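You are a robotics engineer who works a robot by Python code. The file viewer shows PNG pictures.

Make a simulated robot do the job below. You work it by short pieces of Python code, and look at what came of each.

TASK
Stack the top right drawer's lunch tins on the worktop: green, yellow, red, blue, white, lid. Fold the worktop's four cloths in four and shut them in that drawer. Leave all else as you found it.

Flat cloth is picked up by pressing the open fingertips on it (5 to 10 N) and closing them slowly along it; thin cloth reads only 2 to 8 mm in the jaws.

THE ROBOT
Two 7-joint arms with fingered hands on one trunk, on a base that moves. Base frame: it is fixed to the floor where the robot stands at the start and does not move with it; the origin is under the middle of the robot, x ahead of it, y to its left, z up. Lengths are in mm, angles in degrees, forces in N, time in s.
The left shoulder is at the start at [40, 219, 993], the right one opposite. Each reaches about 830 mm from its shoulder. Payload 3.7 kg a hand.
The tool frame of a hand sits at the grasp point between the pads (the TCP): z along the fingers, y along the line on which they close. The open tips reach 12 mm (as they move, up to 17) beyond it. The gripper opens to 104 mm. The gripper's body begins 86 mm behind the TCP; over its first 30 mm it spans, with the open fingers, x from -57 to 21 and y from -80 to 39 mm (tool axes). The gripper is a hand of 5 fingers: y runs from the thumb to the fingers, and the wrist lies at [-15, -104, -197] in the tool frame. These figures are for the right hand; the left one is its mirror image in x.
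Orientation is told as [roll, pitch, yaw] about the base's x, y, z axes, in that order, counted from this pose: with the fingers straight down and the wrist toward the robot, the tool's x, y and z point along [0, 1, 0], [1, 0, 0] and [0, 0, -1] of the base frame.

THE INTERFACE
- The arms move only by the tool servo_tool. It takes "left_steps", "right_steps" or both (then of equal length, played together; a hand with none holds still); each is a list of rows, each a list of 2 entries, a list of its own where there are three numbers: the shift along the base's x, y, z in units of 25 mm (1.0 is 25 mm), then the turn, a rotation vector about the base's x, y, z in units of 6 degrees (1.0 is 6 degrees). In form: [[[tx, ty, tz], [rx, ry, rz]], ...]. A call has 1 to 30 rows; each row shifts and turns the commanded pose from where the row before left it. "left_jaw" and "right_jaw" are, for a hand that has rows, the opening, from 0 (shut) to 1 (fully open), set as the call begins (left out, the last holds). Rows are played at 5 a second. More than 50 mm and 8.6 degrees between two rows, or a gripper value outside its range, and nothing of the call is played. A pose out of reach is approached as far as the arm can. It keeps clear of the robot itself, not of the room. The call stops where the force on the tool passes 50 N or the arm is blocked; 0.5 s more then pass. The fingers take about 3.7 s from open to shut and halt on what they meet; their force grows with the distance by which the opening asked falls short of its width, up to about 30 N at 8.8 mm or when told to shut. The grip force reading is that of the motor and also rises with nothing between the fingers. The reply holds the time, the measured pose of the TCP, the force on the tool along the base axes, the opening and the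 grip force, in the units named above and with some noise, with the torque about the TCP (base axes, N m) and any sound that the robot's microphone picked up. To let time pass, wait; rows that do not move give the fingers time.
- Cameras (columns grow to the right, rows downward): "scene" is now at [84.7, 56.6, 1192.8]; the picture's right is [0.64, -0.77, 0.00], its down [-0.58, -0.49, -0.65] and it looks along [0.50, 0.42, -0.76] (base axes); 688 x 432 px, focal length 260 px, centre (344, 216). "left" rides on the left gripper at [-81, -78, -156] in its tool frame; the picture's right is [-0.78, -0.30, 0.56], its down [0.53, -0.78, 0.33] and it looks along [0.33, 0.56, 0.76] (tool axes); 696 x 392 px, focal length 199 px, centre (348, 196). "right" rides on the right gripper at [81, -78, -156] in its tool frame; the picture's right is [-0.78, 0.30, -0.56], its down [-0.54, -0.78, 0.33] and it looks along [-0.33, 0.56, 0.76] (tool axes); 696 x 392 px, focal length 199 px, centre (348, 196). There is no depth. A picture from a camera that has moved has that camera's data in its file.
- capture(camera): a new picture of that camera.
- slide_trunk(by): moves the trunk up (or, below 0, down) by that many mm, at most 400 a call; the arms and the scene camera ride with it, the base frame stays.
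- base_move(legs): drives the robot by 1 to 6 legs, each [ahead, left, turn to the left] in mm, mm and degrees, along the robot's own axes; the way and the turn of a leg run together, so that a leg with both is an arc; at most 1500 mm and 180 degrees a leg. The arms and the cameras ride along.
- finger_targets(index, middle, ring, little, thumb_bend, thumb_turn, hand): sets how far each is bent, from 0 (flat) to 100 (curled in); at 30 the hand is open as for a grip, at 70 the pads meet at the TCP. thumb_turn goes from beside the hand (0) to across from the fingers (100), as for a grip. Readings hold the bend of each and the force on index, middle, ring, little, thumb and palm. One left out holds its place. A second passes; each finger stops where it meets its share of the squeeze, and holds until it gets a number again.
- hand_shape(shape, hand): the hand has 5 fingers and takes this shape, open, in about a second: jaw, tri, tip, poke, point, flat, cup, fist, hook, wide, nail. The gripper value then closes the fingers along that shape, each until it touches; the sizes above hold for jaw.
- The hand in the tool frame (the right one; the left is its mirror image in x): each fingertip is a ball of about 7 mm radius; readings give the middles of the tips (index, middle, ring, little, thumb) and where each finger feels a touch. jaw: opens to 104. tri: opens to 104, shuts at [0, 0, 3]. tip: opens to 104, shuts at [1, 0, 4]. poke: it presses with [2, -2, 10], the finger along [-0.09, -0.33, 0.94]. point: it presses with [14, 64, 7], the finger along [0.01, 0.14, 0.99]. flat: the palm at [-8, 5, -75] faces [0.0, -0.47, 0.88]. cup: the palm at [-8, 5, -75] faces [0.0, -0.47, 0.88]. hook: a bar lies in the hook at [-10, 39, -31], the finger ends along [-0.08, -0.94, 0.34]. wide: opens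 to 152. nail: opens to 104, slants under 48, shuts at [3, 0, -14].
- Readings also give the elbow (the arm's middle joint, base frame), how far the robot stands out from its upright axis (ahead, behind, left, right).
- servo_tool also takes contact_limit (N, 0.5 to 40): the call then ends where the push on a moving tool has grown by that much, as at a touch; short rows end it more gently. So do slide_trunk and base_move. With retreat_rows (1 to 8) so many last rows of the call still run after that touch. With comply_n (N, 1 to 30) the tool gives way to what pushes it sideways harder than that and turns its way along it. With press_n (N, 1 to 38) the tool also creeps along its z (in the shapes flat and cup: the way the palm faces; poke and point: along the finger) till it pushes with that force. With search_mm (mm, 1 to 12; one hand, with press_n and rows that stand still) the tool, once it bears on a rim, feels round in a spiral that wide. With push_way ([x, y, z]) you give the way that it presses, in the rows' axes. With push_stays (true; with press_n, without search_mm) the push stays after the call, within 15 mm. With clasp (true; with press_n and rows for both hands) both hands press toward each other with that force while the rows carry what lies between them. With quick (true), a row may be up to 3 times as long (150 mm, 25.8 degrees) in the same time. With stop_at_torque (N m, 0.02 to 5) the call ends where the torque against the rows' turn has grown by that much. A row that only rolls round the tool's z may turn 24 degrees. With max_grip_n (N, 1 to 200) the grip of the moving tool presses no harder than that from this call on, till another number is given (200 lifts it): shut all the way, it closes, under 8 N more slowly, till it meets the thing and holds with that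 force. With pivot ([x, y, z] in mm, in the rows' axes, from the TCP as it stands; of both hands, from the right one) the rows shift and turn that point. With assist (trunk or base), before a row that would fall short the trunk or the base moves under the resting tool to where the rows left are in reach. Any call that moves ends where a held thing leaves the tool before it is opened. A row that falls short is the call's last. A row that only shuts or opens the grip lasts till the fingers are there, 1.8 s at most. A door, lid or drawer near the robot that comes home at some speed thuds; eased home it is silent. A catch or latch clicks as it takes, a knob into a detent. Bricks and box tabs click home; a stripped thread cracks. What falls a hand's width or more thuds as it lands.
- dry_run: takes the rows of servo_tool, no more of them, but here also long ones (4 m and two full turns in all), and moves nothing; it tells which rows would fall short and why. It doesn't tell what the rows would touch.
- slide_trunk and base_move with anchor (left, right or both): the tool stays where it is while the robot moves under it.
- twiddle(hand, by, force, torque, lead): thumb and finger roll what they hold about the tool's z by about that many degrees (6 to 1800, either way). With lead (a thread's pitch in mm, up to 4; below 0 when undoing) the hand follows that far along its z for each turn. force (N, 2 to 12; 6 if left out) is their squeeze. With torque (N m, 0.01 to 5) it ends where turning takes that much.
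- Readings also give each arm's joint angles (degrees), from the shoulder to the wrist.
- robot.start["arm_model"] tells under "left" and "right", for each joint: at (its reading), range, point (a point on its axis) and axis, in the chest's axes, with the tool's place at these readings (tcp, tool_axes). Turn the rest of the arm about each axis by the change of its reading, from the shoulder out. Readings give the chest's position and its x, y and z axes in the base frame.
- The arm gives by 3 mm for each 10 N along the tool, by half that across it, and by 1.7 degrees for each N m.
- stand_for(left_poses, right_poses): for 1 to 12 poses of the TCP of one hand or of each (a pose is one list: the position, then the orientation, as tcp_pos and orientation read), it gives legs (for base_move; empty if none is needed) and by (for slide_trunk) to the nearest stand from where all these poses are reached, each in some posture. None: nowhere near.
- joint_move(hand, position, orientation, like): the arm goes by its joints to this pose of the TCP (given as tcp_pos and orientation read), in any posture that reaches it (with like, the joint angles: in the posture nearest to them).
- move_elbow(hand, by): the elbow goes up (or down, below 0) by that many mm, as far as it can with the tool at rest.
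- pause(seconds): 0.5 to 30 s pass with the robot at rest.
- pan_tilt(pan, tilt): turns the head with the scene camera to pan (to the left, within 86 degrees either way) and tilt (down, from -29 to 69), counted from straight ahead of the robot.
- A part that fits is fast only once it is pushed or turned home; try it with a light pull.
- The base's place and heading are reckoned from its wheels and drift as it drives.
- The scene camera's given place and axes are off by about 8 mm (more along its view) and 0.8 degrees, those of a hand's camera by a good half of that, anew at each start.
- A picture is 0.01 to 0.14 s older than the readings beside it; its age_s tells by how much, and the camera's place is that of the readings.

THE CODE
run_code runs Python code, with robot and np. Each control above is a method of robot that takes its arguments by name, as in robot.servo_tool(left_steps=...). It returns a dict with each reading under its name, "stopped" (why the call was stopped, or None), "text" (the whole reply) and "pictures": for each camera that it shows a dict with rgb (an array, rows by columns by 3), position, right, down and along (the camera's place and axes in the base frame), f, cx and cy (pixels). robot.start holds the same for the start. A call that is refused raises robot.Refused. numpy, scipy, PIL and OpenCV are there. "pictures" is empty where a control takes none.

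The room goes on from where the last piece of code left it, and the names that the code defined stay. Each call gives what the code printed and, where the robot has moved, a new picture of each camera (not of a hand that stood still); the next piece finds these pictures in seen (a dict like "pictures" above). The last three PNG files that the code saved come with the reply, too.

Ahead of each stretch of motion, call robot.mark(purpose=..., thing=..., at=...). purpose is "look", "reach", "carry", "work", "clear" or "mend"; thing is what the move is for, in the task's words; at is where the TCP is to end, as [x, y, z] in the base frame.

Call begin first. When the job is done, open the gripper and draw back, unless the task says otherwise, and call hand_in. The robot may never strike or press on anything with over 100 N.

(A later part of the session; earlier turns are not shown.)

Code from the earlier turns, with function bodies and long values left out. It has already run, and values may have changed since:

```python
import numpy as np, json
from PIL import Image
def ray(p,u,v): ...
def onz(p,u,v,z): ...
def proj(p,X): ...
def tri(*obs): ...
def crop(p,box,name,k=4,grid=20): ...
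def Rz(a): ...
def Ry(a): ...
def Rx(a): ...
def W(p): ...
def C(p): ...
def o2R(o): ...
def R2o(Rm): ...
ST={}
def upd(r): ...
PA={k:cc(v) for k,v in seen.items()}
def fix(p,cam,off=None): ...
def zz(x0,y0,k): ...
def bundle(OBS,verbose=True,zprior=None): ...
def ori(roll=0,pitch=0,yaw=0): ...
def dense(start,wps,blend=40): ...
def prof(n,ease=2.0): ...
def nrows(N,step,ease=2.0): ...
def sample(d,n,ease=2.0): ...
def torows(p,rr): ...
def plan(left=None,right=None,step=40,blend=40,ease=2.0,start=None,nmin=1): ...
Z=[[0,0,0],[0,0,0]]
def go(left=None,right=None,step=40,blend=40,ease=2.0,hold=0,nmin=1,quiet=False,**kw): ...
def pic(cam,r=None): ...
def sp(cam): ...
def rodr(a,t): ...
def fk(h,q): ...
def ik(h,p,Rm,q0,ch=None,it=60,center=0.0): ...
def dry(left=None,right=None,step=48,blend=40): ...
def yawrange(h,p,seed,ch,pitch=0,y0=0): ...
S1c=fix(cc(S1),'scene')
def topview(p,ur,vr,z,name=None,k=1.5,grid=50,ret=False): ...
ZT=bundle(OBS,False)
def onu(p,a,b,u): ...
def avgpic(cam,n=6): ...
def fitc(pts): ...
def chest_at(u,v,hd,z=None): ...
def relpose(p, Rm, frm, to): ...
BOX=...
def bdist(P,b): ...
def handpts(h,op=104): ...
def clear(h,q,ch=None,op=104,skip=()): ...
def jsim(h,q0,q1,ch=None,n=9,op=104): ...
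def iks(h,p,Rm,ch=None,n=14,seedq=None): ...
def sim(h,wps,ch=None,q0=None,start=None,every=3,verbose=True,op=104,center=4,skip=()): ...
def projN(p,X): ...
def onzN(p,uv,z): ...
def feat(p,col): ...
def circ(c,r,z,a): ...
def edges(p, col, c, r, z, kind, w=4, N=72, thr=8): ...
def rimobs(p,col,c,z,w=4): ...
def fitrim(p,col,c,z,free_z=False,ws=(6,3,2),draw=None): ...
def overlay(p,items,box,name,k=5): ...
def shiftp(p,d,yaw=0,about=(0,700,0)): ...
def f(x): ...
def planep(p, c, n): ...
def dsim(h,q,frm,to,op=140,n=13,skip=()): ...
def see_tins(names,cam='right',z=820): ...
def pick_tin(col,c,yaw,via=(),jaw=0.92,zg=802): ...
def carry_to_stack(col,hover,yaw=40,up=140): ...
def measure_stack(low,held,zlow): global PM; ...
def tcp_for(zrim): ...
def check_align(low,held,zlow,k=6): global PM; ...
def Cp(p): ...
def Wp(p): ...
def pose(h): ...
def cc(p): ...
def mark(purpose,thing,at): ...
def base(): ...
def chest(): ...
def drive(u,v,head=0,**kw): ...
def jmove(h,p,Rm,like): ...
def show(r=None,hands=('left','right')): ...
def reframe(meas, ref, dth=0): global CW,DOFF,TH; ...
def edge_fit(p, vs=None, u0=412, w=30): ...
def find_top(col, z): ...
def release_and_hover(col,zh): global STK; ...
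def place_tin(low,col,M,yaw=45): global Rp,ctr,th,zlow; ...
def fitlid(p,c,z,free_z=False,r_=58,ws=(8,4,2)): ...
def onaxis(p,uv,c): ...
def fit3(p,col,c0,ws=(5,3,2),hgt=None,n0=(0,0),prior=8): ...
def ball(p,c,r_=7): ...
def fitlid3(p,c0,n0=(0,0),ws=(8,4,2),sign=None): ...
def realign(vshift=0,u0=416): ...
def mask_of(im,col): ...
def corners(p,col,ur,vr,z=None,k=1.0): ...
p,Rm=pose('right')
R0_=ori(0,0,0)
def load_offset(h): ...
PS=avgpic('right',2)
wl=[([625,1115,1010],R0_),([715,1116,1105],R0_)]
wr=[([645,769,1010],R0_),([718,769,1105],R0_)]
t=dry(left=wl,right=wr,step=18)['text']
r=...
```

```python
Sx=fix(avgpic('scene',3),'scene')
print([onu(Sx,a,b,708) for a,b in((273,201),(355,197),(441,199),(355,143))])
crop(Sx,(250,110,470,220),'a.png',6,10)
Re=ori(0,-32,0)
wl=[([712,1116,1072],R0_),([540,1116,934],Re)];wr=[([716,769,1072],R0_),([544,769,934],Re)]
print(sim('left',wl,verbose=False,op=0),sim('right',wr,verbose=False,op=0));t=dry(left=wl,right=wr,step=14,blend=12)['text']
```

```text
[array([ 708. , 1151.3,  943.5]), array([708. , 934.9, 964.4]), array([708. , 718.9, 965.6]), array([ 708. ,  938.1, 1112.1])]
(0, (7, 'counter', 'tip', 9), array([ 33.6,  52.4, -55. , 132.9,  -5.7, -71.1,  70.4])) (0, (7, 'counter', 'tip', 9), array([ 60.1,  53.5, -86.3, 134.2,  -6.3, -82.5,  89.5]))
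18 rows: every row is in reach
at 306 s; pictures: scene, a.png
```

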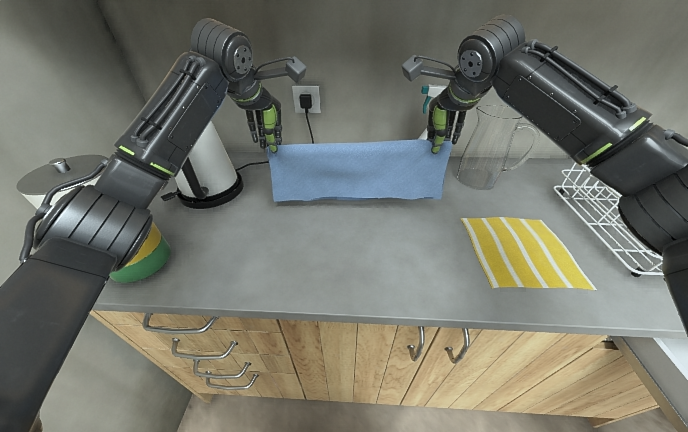

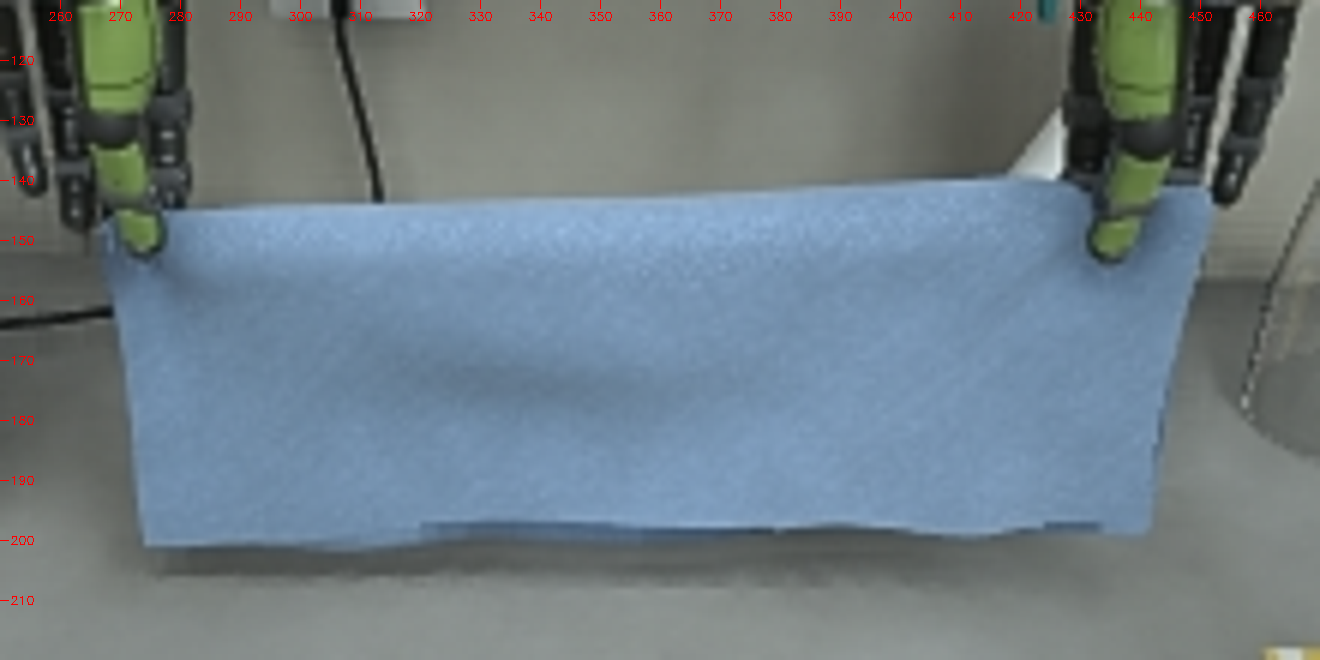

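```python
wl=[([712,1116,1072],R0_),([540,1116,933],Re)];wr=[([716,769,1054],R0_),([560,769,933],Re)]
mark('work','blue cloth, first fold',[560,769,933])
r=go(left=wl,right=wr,step=13,blend=10,ease=2)
PT={c:avgpic(c,2) for c in('scene',)}
topview(fix(PT['scene'],'scene'),(420,830),(680,1200),ZT+3,'c.png',k=1.5)
```

```text
left p [ 540.3 1116.5  933.8] o [  0.  -32.3   0.2] F [ 0.1 -2.8  0.5] open 0.0 gf 29.3 ff [0.0, 0.1, 0.1, 0.1, 0.0, 0.0] q [ 29.  50. -50. 132.  -7. -70.  66.] elb [ 198. 1378.  988.]
right p [558.6 768.8 933.9] o [  0.1 -32.   -0. ] F [-0.5  0.2  1.4] open 0.0 gf 30.2 ff [0.0, 0.0, 0.1, 0.0, 0.1, 0.0] q [ 59.  53. -84. 131.  -6. -79.  88.] elb [ 292.  470. 1067.]
base [ 59.2 922.2   1.9] chest z 1171.8 t 310.9
at 312 s; pictures: scene, right, left, c.png
```

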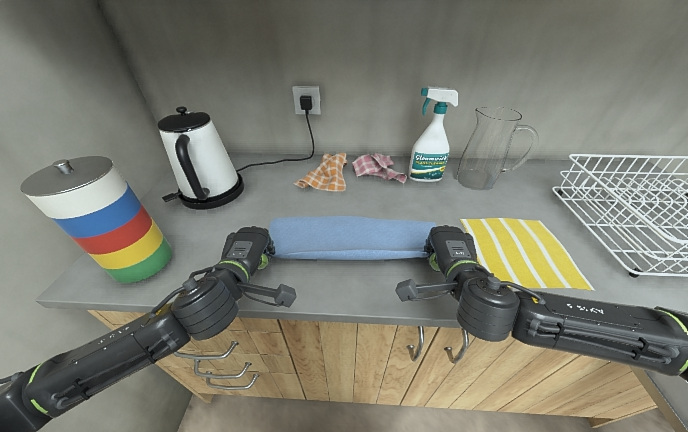

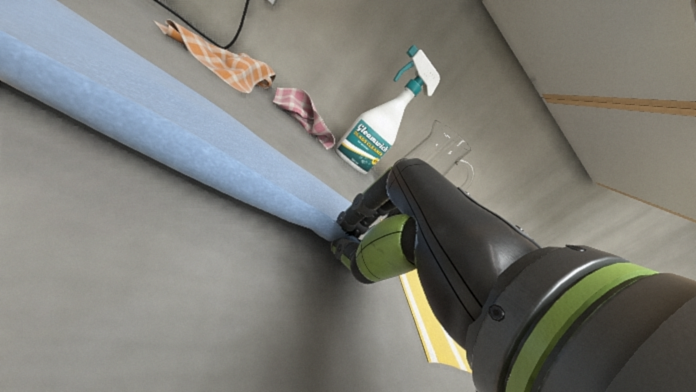

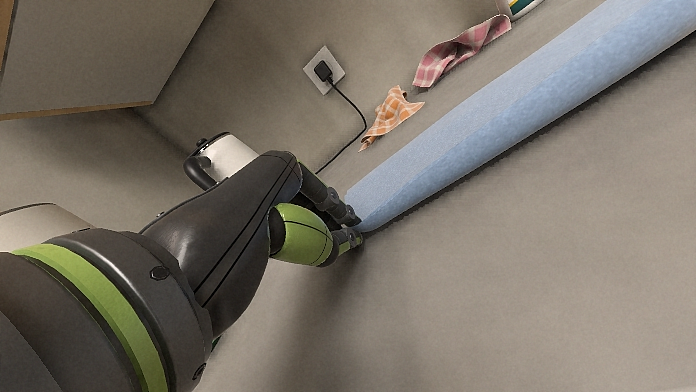

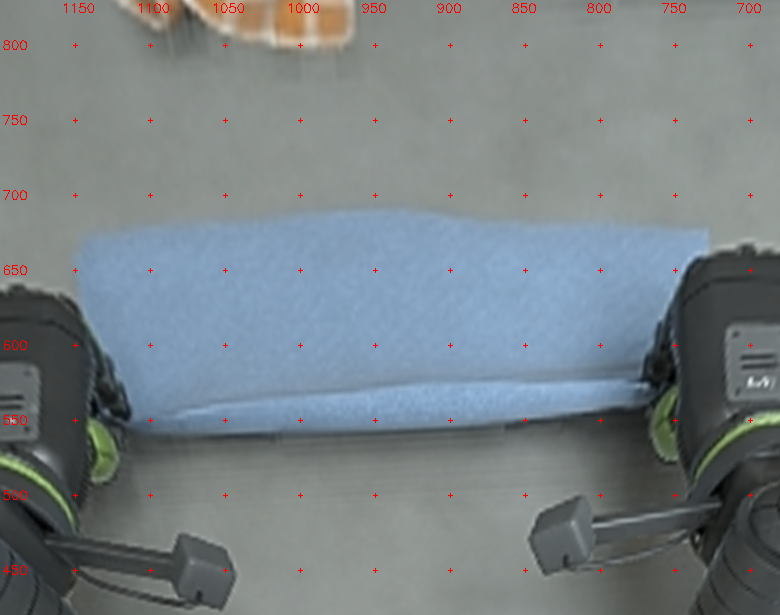

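```python
pl,Rl_=pose('left');pr,Rr=pose('right')
mark('clear','blue cloth',[520,760,1030])
wl=[(pl+[-6,0,7],Re),(pl+[-45,0,16],Re),([520,1150,1030],ori(0,-15,0))];wr=[(pr+[-6,0,7],Re),(pr+[-55,0,16],Re),([520,740,1030],ori(0,-15,0))]
r=go(left=wl[:1],right=wr[:1],step=2.5,ease=0,left_jaw=0.27,right_jaw=0.27,quiet=True)
t=dry(left=wl[1:],right=wr[1:],step=16,blend=12)['text']
r=go(left=wl[1:],right=wr[1:],step=16,blend=12)
Sx=fix(avgpic('scene',4),'scene');topview(Sx,(420,830),(680,1200),ZT+3,'c.png',k=2)
CB,Pb=corners(Sx,'blue',(420,830),(680,1200),z=ZT+3);print(CB,Pb.mean(0))
```

```text
10 rows: every row is in reach
left p [ 519.2 1149.4 1030.6] o [ -0.2 -15.   -0. ] F [ 0.1 -0.7 -0.3] open 29.4 gf 0.0 ff [0.1, 0.1, 0.0, 0.1, 0.0, 0.2] q [ 50.  53. -38. 134.  39. -91.  54.] elb [ 246. 1394. 1056.]
right p [ 519.9  740.6 1030.4] o [ -0.2 -15.2   0.3] F [-0.4 -0.3 -0.1] open 29.4 gf 0.1 ff [0.1, 0.0, 0.1, 0.0, 0.0, 0.1] q [ 76.  59. -68. 137.  41. -88.  74.] elb [ 290.  448. 1135.]
base [ 59.1 922.3   1.9] chest z 1171.3 t 316.8
{'FL': array([ 530., 1142.]), 'FR': array([524., 728.]), 'BL': array([ 669., 1144.]), 'BR': array([674., 731.])} [603.2 935.6]
at 317 s; pictures: scene, right, left, c.png
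```

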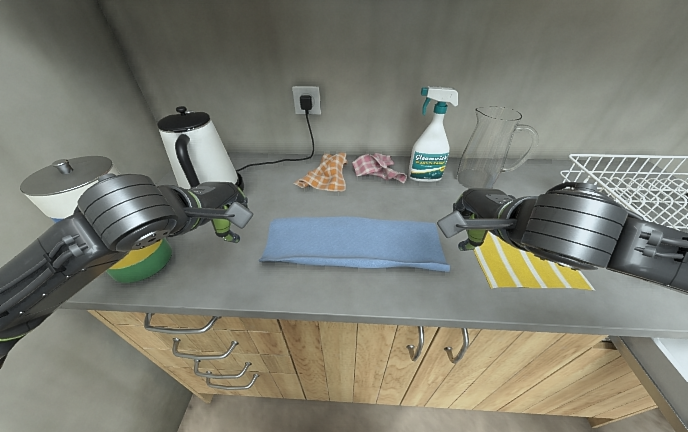

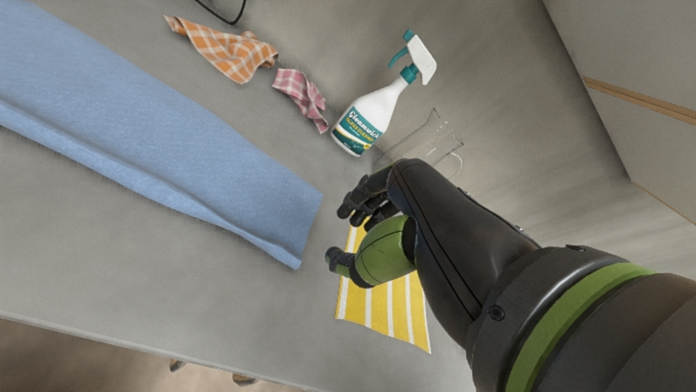

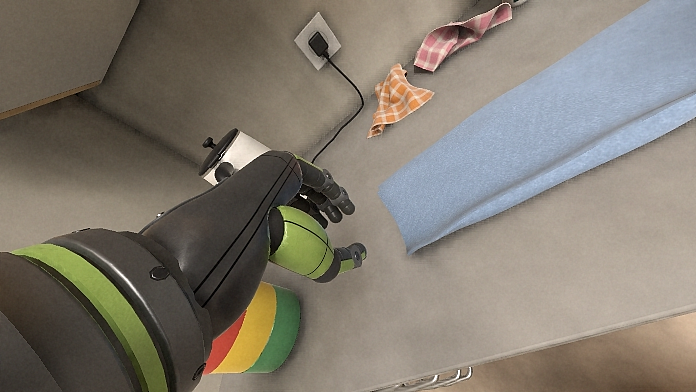

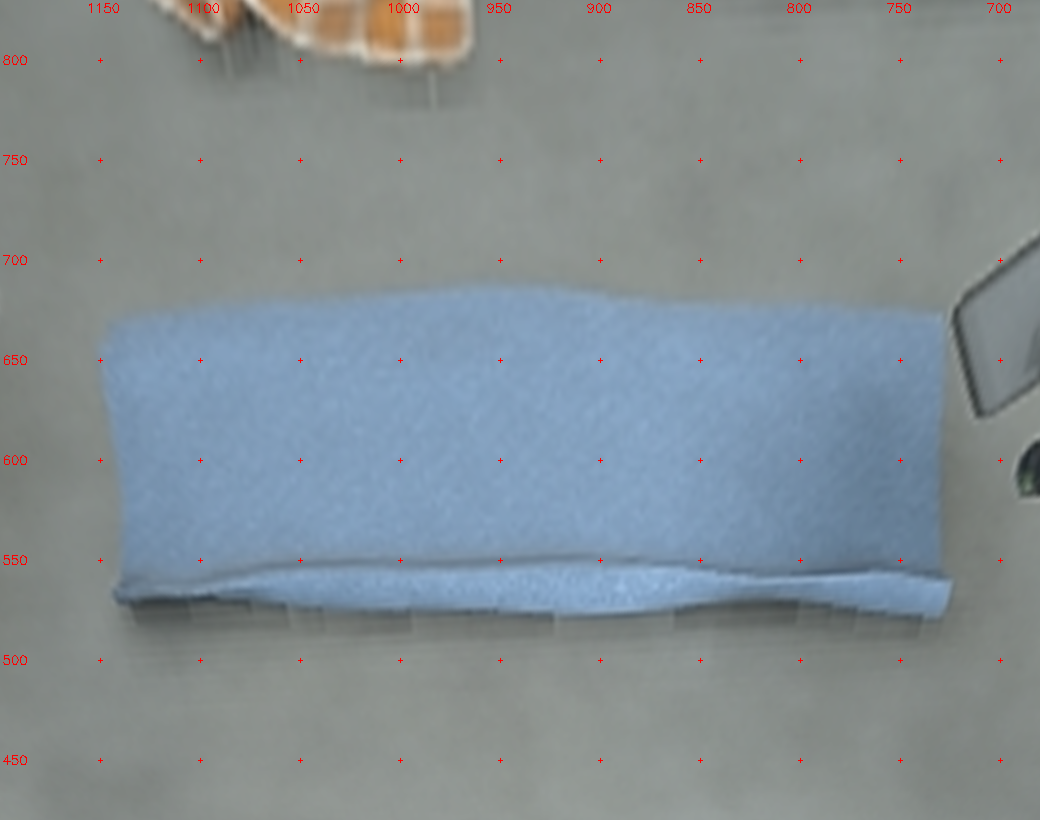

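```python
crop(Sx,(250,200,470,285),'a.png',6,10)
RR=ori(0,1.2,90);RL=ori(0,1.2,-90)
vm=936.
wl=[([548,1000,1030],ori(0,-5,-55)),([550,vm,975],RL)];wr=[([640,860,1030],ori(0,-5,55)),([660,vm,975],RR)]
print(sim('left',wl+[([550,vm,925],RL),([500,vm,1150],RL)],every=4,op=70),sim('right',wr+[([660,vm,925],RR),([610,vm,1150],RR)],every=4,op=70))
t=dry(left=wl,right=wr,step=35)['text']
t=dry(left=wl+[([550,vm,925],RL),([500,vm,1150],RL)],right=wr+[([660,vm,925],RR),([610,vm,1150],RR)],step=35,blend=5)['text']
```

```text
0 [ 519. 1149. 1031.] q [ 51.  54. -38. 134.  39. -90.  54.] err 0 0 elb [ 245. 1395. 1060.] (96, 'counter', 'tip')
4 [ 530. 1093. 1030.] q [ 58.  50. -44. 126.  52. -81.  38.] err 0 0 elb [ 273. 1380. 1069.] (87, 'stack', 'fore')
8 [ 541. 1036. 1030.] q [ 65.  42. -49. 115.  66. -76.  18.] err 0 0 elb [ 311. 1350. 1079.] (64, 'stack', 'fore')
12 [ 548.  986. 1018.] q [ 69.  33. -54. 101.  79. -75.  -5.] err 0 0 elb [ 347. 1310. 1086.] (53, 'stack', 'fore')
16 [550. 949. 986.] q [ 71.  24. -60.  88.  88. -78. -28.] err 0 0 elb [ 371. 1265. 1086.] (53, 'stack', 'upper')
20 [544. 936. 954.] q [ 70.  22. -63.  84.  90. -77. -36.] err 0 0 elb [ 374. 1252. 1079.] (27, 'counter', 'tip')
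24 [ 519.  936. 1065.] q [ 82.  22. -60.  89.  98. -84. -27.] err 0 0 elb [ 386. 1256. 1139.] (48, 'stack', 'upper')
27 [ 500.  936. 1150.] q [ 92.  21. -59.  87. 105. -89. -22.] err 0 0 elb [ 389. 1251. 1194.] (54, 'stack', 'upper')
0 [ 520.  741. 1030.] q [ 76.  59. -69. 137.  41. -89.  74.] err 0 0 elb [ 294.  448. 1134.] (95, 'counter', 'tip')
4 [ 565.  786. 1030.] q [ 79.  54. -70. 122.  53. -71.  50.] err 0 0 elb [ 317.  465. 1139.] (98, 'counter', 'tip')
8 [ 611.  831. 1030.] q [ 82.  44. -71. 101.  73. -62.  18.] err 0 0 elb [ 355.  506. 1143.] (101, 'counter', 'tip')
12 [ 644.  876. 1018.] q [ 82.  30. -70.  78.  90. -65. -16.] err 0 0 elb [ 395.  570. 1140.] (91, 'counter', 'tip')
16 [656. 921. 986.] q [ 82.  15. -69.  54.  98. -74. -46.] err 0 0 elb [ 419.  652. 1135.] (60, 'counter', 'tip')
20 [654. 936. 954.] q [ 80.   9. -68.  46.  98. -76. -56.] err 0 0 elb [ 421.  681. 1124.] (27, 'counter', 'tip')
24 [ 629.  936. 1065.] q [ 89.  12. -66.  55. 101. -84. -45.] err 0 0 elb [ 423.  664. 1175.] (82, 'upper', 'fore')
27 [ 610.  936. 1150.] q [ 98.  11. -64.  53. 104. -90. -41.] err 0 0 elb [ 420.  669. 1222.] (17, 'upper', 'fore')
(0, (18, 'counter', 'tip', 19), array([ 92.2,  21.3, -58.6,  86.9, 105.1, -89.1, -21.6])) (0, (17, 'upper', 'fore', 27), array([ 97.8,  11.4, -64.1,  53.4, 104.4, -90.1, -40.6]))
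15 rows: every row is in reach
23 rows: every row is in reach
at 317 s; pictures: scene, a.png
```

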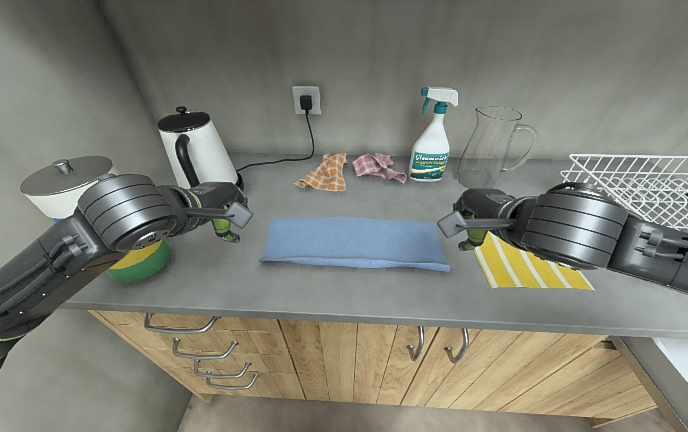

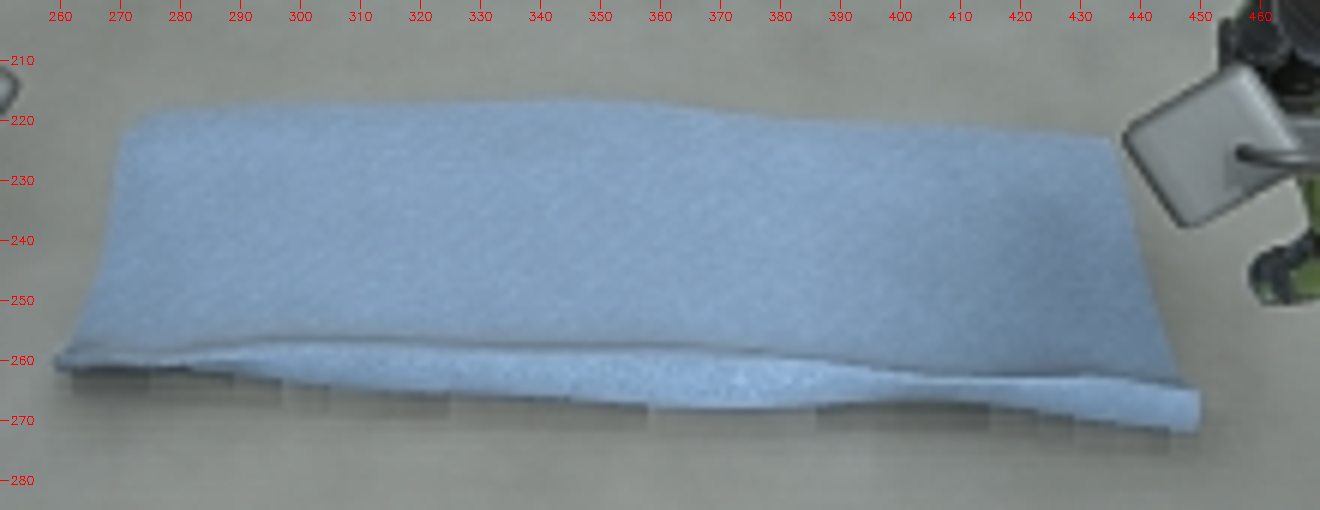

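```python
def line_v(*obs):
    A=[];b=[]
    for p,a_,b_ in obs:
        o,d=ray(p,a_,b_);n=np.array([d[2],-d[0]]);n/=np.linalg.norm(n);A.append(n);b.append(n@o[[0,2]])
    return np.linalg.lstsq(np.array(A),np.array(b),rcond=None)[0]
print(line_v((fix(PA['scene'],'scene'),450,41),(S1c,345,19)),line_v((fix(PA['scene'],'scene'),450,41),(fix(PA['right'],'right'),641,192)),line_v((fix(PA['scene'],'scene'),200,41),(fix(PA['left'],'left'),38,131)))
```

```text
[ 742.1 1378.3] [ 729.1 1378.4] [ 690.8 1379.2]
at 317 s; pictures: none, as the robot has not moved
```

```python
BOX['upper']=([688,-90,1372],[1030,1565,2200])
mark('reach','blue cloth',[660,vm,926])
wl=[([548,1000,1020],ori(0,-5,-55)),([550,vm,955],RL)];wr=[([640,860,1020],ori(0,-5,55)),([658,vm,955],RR)]
r=go(left=wl,right=wr,step=32,left_jaw=0.66,right_jaw=0.66)
PU={c:avgpic(c,2) for c in('scene','left','right')}
ims=[topview(fix(PU[c],c),(470,730),(690,1190),ZT+4,k=1.0) for c in PU]
Image.fromarray(np.hstack(ims)).save('a.png')
```

```text
left p [550.1 936.2 955.5] o [  0.1   1.  -89.9] F [-0.2  0.4  0.1] open 66.2 gf 0.1 ff [0.0, 0.1, 0.1, 0.0, 0.0, 0.0] q [ 65.  18. -54.  83.  83. -84. -37.] elb [ 370. 1234. 1054.]
right p [657.6 936.  955.3] o [-0.2  1.3 89.9] F [-0.  -0.1  0. ] open 67.5 gf 0.0 ff [0.0, 0.1, 0.0, 0.1, 0.1, 0.0] q [ 80.   9. -68.  46.  98. -76. -56.] elb [ 420.  682. 1127.]
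base [ 59.1 922.3   1.9] chest z 1172.2 t 321.0
at 321 s; pictures: scene, right, left, a.png
```

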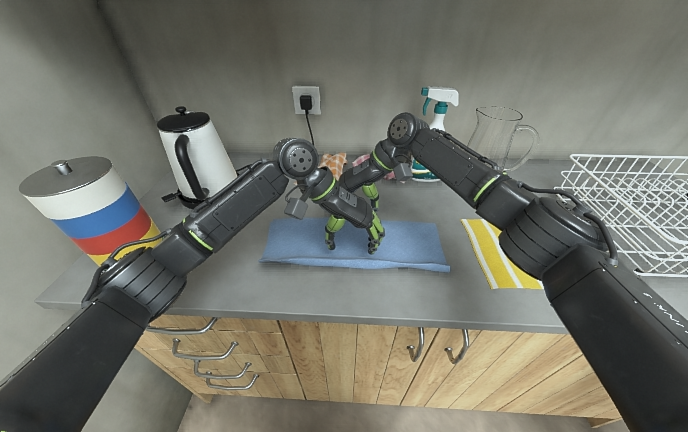

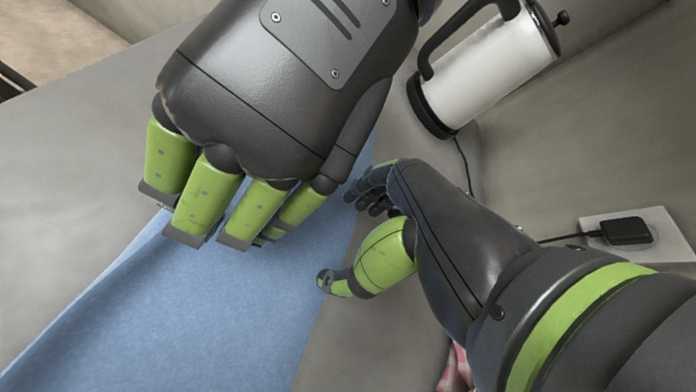

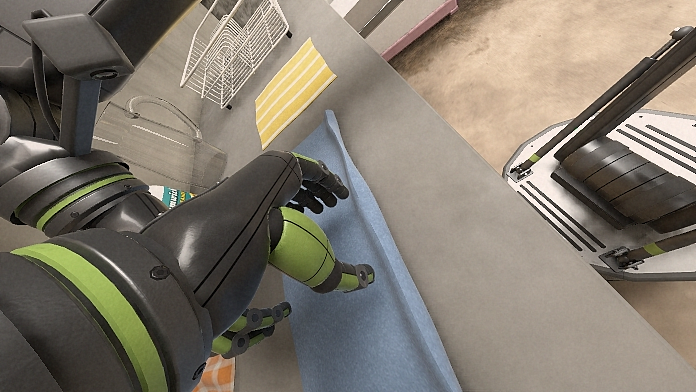

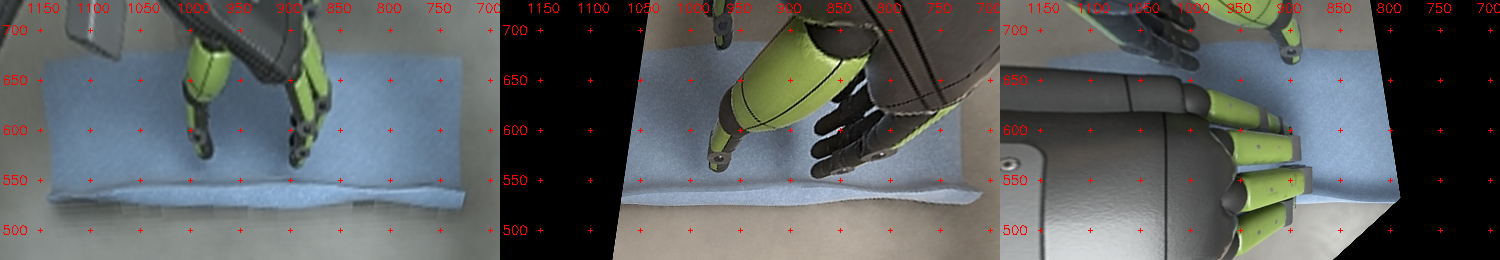

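```python
r=go(left=[([552,vm,933],RL)],right=[([659,vm,933],RR)],step=9,quiet=True)
r=robot.servo_tool(left_steps=[Z]*5,right_steps=[Z]*5,press_n=7);show(r);lo=[load_offset(h) for h in('left','right')];print(lo)
if all(abs(x[0])<22 for x in lo):
    mark('work','blue cloth, second fold',[659,vm,926])
    r=robot.servo_tool(left_steps=[Z]*13,right_steps=[Z]*13,press_n=7,left_jaw=0,right_jaw=0);show(r)
    print(ST['left_fingertips'],ST['right_fingertips'])
PU={c:avgpic(c,2) for c in('scene','left','right')}
topview(fix(PU['scene'],'scene'),(470,730),(690,1190),ZT+4,'a.png',k=2.0)
crop(PU['right'],(230,130,430,340),'b.png',4,0);crop(PU['left'],(270,100,470,330),'c.png',4,0)
```

```text
left p [552.1 935.9 924.4] o [  0.3   0.8 -89.9] F [-0.9  0.8  6.6] open 66.7 gf 0.0 ff [0.1, 0.0, 0.0, 0.1, 0.0, 0.1] q [ 62.  18. -54.  82.  81. -81. -40.] elb [ 363. 1233. 1039.]
right p [658.6 935.6 922.9] o [-0.   0.6 89.8] F [ 0.  -0.2  5.8] open 67.4 gf 0.1 ff [0.0, 0.0, 0.0, 0.0, 0.0, 0.1] q [ 77.   8. -68.  43.  97. -74. -60.] elb [ 417.  687. 1109.]
base [ 59.1 922.3   1.9] chest z 1172.3 t 324.3
[(np.float64(52.3), np.float64(8.7)), (np.float64(40.6), np.float64(-1.1))]
at 324 s; pictures: scene, right, left, a.png, b.png, c.png
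```

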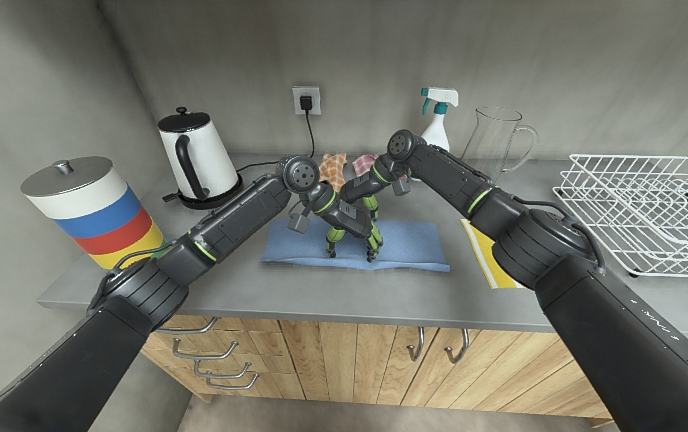

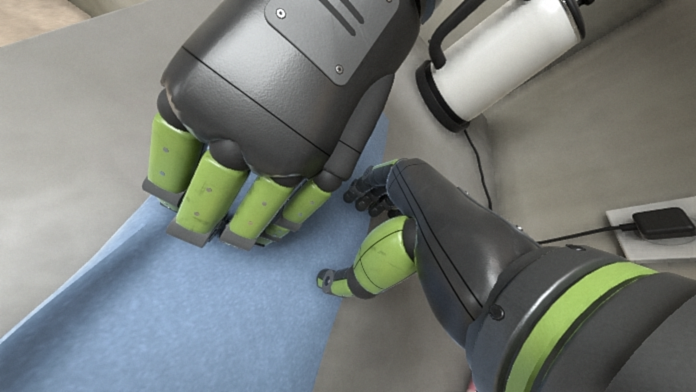

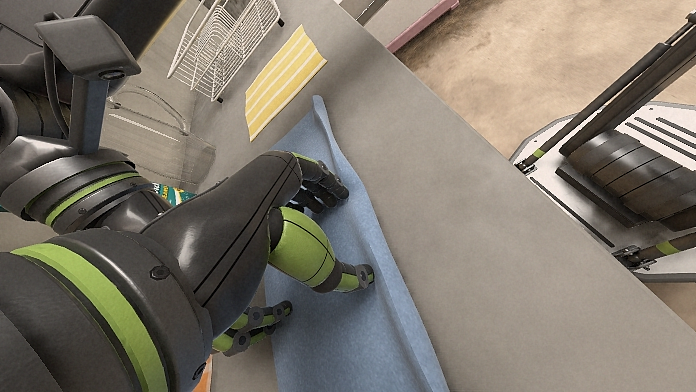

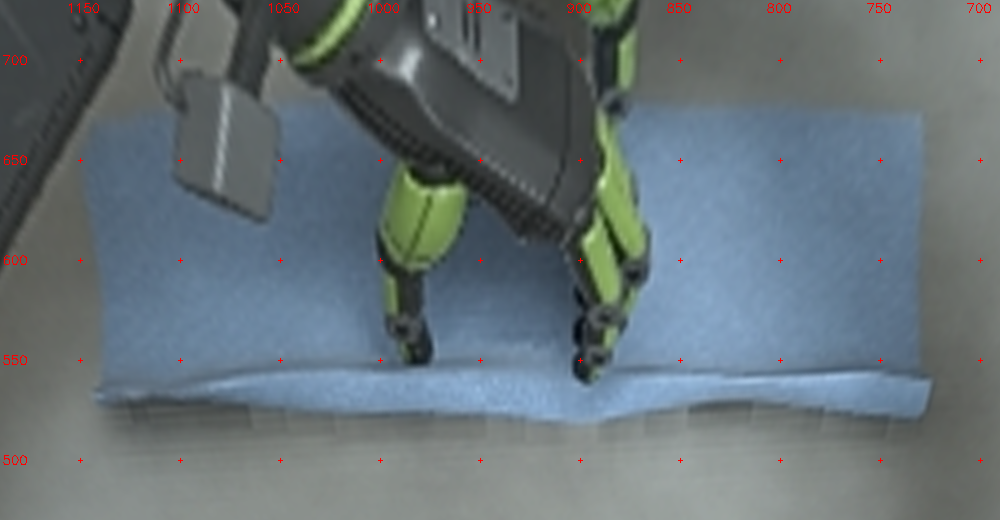

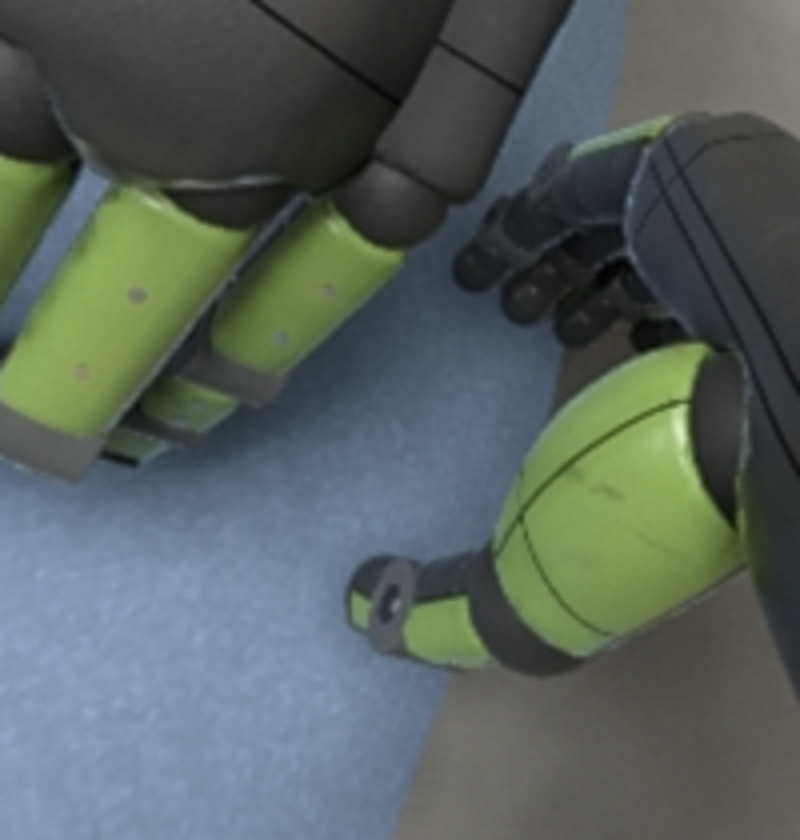

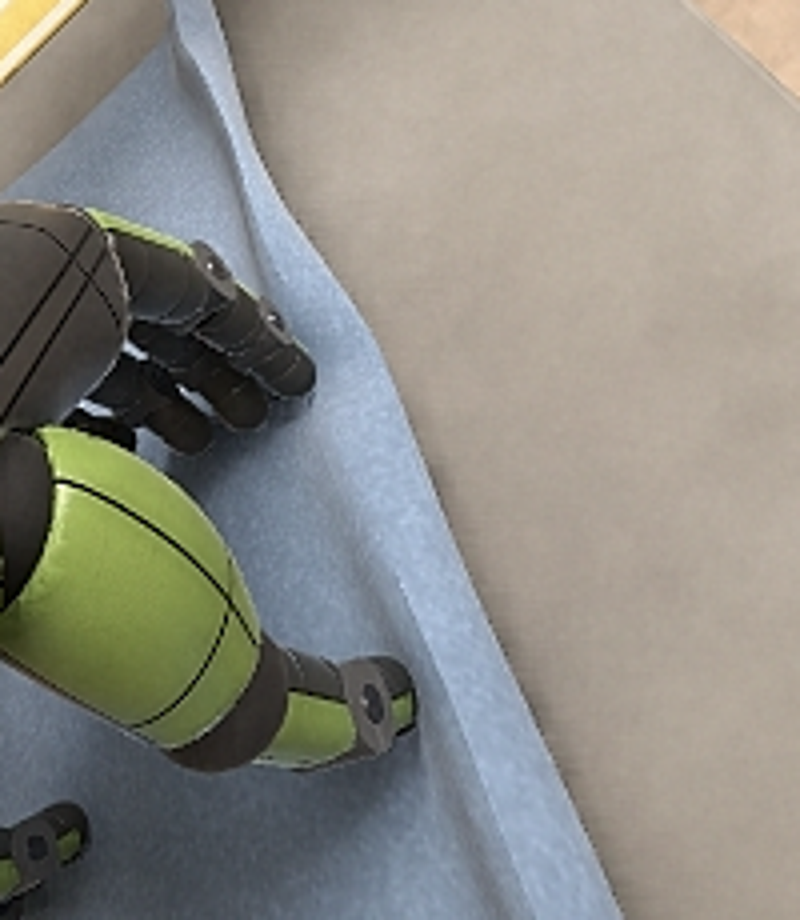

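```python
def tiltrow(h,deg):
    # + lowers the fingers, - lowers the thumb
    Rm=pose(h)[1];return [[0,0,0],(W(Rm[:,0]*deg)/6).tolist()]
def balance(hs,F=8,tol=10,n=4,T0=None):
    for i in range(n):
        lo={h:load_offset(h)[0] for h in hs};print('load',lo,[round(R2o(pose(h)[1])[1],2) for h in hs])
        if all(abs(v)<=tol for v in lo.values()): return True
        rows={}
        for h in hs:
            half=ST[h+'_opening']/2+7;d=0 if abs(lo[h])<=tol*0.6 else -np.clip(lo[h]/half,-1.2,1.2)*0.95
            rows[h+'_steps']=[tiltrow(h,d)]+[Z]*2
        r=robot.servo_tool(**rows,press_n=F);upd(r)
    return False
ok=balance(('left','right'));show()
```

```text
load {'left': np.float64(52.3), 'right': np.float64(40.6)} [np.float64(0.8), np.float64(0.6)]
load {'left': np.float64(43.1), 'right': np.float64(4.6)} [np.float64(-0.6), np.float64(-0.4)]
load {'left': np.float64(17.5), 'right': np.float64(10.3)} [np.float64(-1.1), np.float64(-0.3)]
load {'left': np.float64(-23.0), 'right': np.float64(-13.1)} [np.float64(-0.8), np.float64(-0.3)]
left p [552.  935.7 923.8] o [  0.1  -0.9 -89.9] F [ 0.8 -0.5  7.6] open 48.0 gf 0.5 ff [0.0, 0.1, 0.0, 0.0, 0.0, 0.0] q [ 61.  18. -54.  82.  82. -80. -41.] elb [ 361. 1235. 1035.]
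right p [658.6 936.7 922.5] o [ 0.1 -0.3 89.8] F [-0.4  1.6  6.9] open 40.1 gf 0.7 ff [0.0, 0.0, 0.0, 0.1, 0.1, 0.0] q [ 77.   9. -67.  43.  98. -74. -60.] elb [ 417.  686. 1107.]
base [ 59.2 922.3   1.9] chest z 1172.3 t 328.7
at 329 s; pictures: scene, right, left
```

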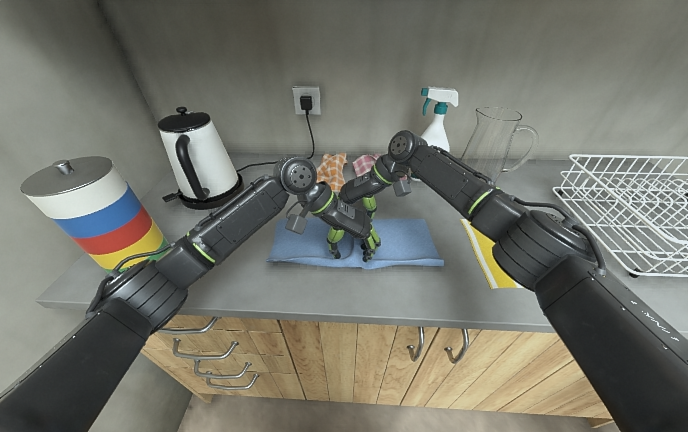

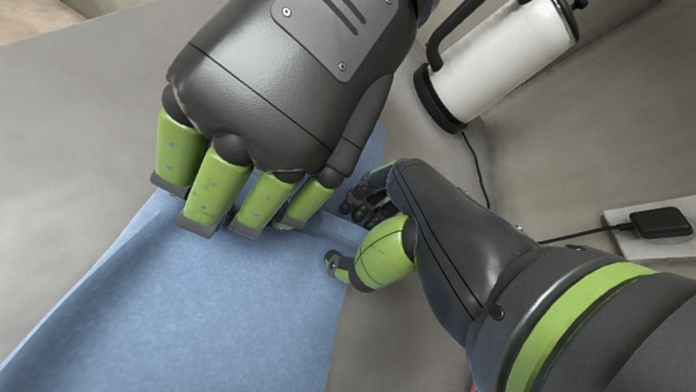

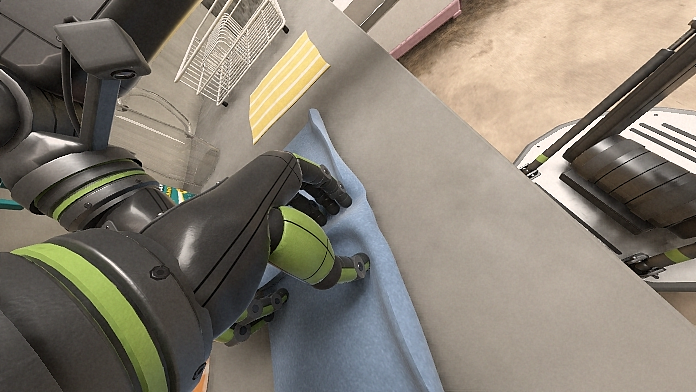

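```python
mark('work','blue cloth, second fold',[659,vm,926])
r=robot.servo_tool(left_steps=[Z]*10,right_steps=[Z]*10,press_n=8,left_jaw=0,right_jaw=0);show(r)
print(ST['left_fingertips'],ST['right_fingertips'])
PU={c:avgpic(c,2) for c in('scene','left','right')}
topview(fix(PU['scene'],'scene'),(470,730),(690,1190),ZT+4,'a.png',k=2.0)
crop(PU['right'],(230,130,430,340),'b.png',4,0);crop(PU['left'],(270,100,470,330),'c.png',4,0)
```

```text
left p [552.8 935.2 925.1] o [  0.1  -1.  -90. ] F [ 4.  -0.4  9.3] open 4.6 gf 30.1 ff [0.0, 0.0, 0.0, 0.0, 0.1, 0.1] q [ 61.  18. -54.  82.  82. -80. -41.] elb [ 361. 1235. 1036.]
right p [658.3 936.8 923.1] o [ 0.  -0.4 89.7] F [-0.7 -0.   9.1] open 5.6 gf 30.0 ff [0.0, 0.1, 0.1, 0.0, 0.0, 0.0] q [ 77.   9. -67.  44.  97. -74. -60.] elb [ 417.  685. 1107.]
base [ 59.2 922.3   1.9] chest z 1172.3 t 331.4
[[-4.4, 12.5, 4.9], [12.0, 9.9, 4.0], [27.5, 7.4, 2.1], [41.4, 7.5, -11.6], [-2.4, -2.3, -0.5]] [[7.1, 11.6, 4.2], [-10.9, 9.9, 4.3], [-26.7, 4.0, 0.0], [-43.7, 6.1, -11.6], [3.7, -3.6, 0.7]]
at 332 s; pictures: scene, right, left, a.png, b.png, c.png
```

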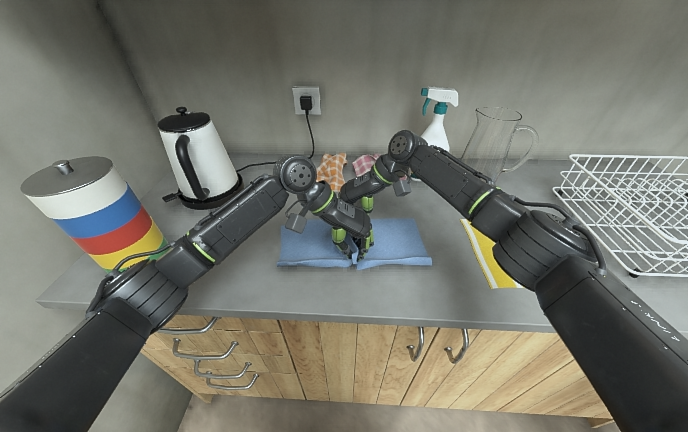

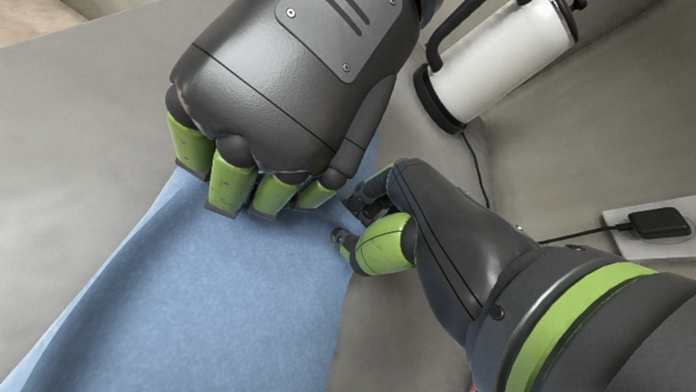

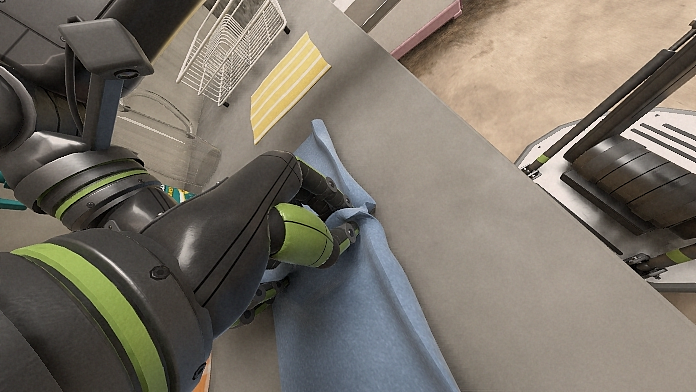

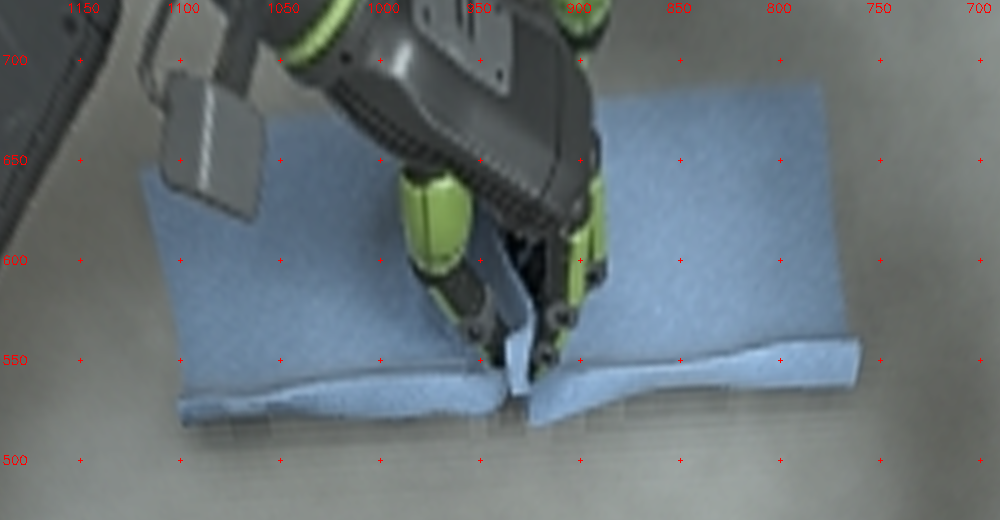

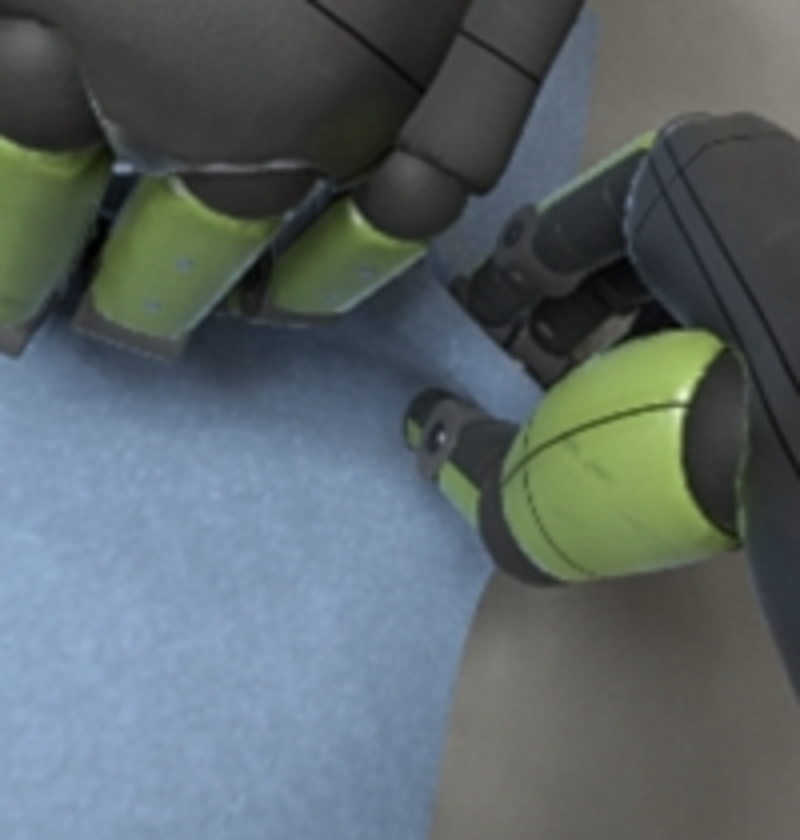

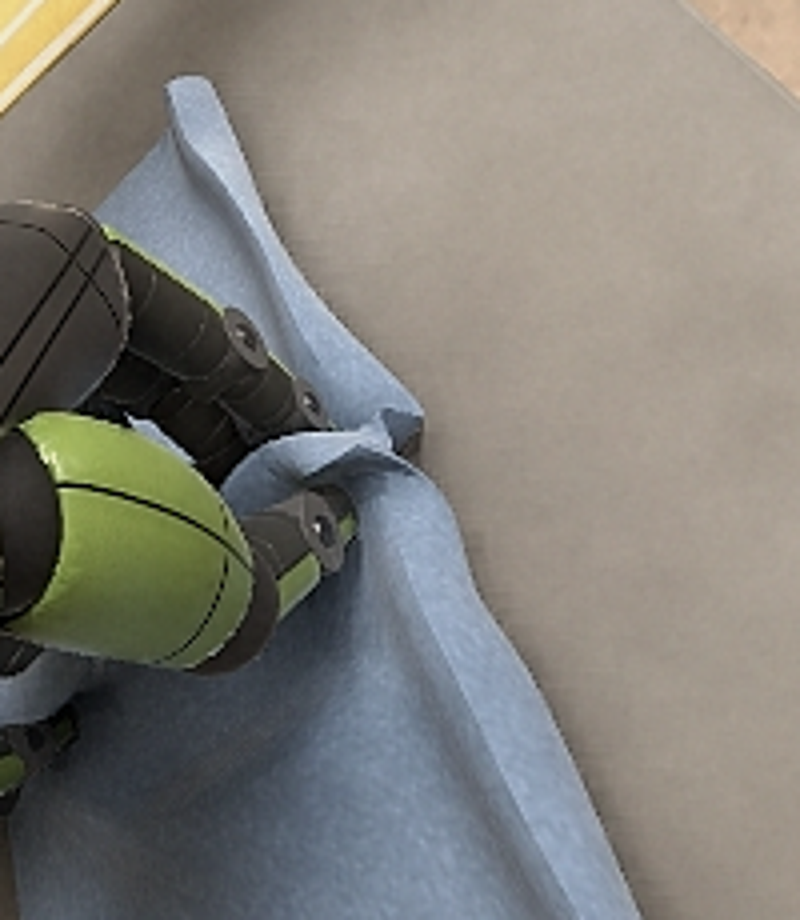

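```python
pl,_=pose('left');pr,_=pose('right');RL=ori(0,0,-90);RR=ori(0,0,90)
wl=[(pl+[-10,0,110],RL),([445,930,1140],RL)];wr=[(pr+[-10,-4,110],RR),([551,922,1140],RR)]
print(sim('left',wl,verbose=False,op=0),sim('right',wr,verbose=False,op=0));t=dry(left=wl,right=wr,step=18)['text']
if 'every row' in t:
    mark('work','blue cloth, second fold',[551,922,1140])
    r=go(left=wl,right=wr,step=18,ease=3)
```

```text
(0, (44, 'stack', 'upper', 9), array([ 86.5,  23.1, -53. , 101.7, 102.2, -89.1, -10.8])) (0, (53, 'counter', 'tip', 2), array([ 92.8,  21.9, -61.8,  77.8, 104.9, -86.8, -28. ]))
15 rows: every row is in reach
left p [ 444.9  930.5 1133.7] o [ -0.3   0.4 -90.2] F [ 3.1 -0.6 -1. ] open 3.3 gf 30.4 ff [0.0, 0.0, 0.1, 0.1, 0.0, 0.0] q [ 80.  18. -44. 102.  96. -98.  -9.] elb [ 391. 1236. 1132.]
right p [ 549.3  921.  1134.8] o [ 0.1  0.5 90.2] F [-3.2  0.9  0.1] open 3.9 gf 29.8 ff [0.0, 0.1, 0.1, 0.1, 0.0, 0.1] q [ 92.  22. -60.  79. 104. -88. -27.] elb [ 410.  612. 1190.]
base [ 59.1 922.3   1.9] chest z 1171.7 t 335.4
at 336 s; pictures: scene, right, left
```

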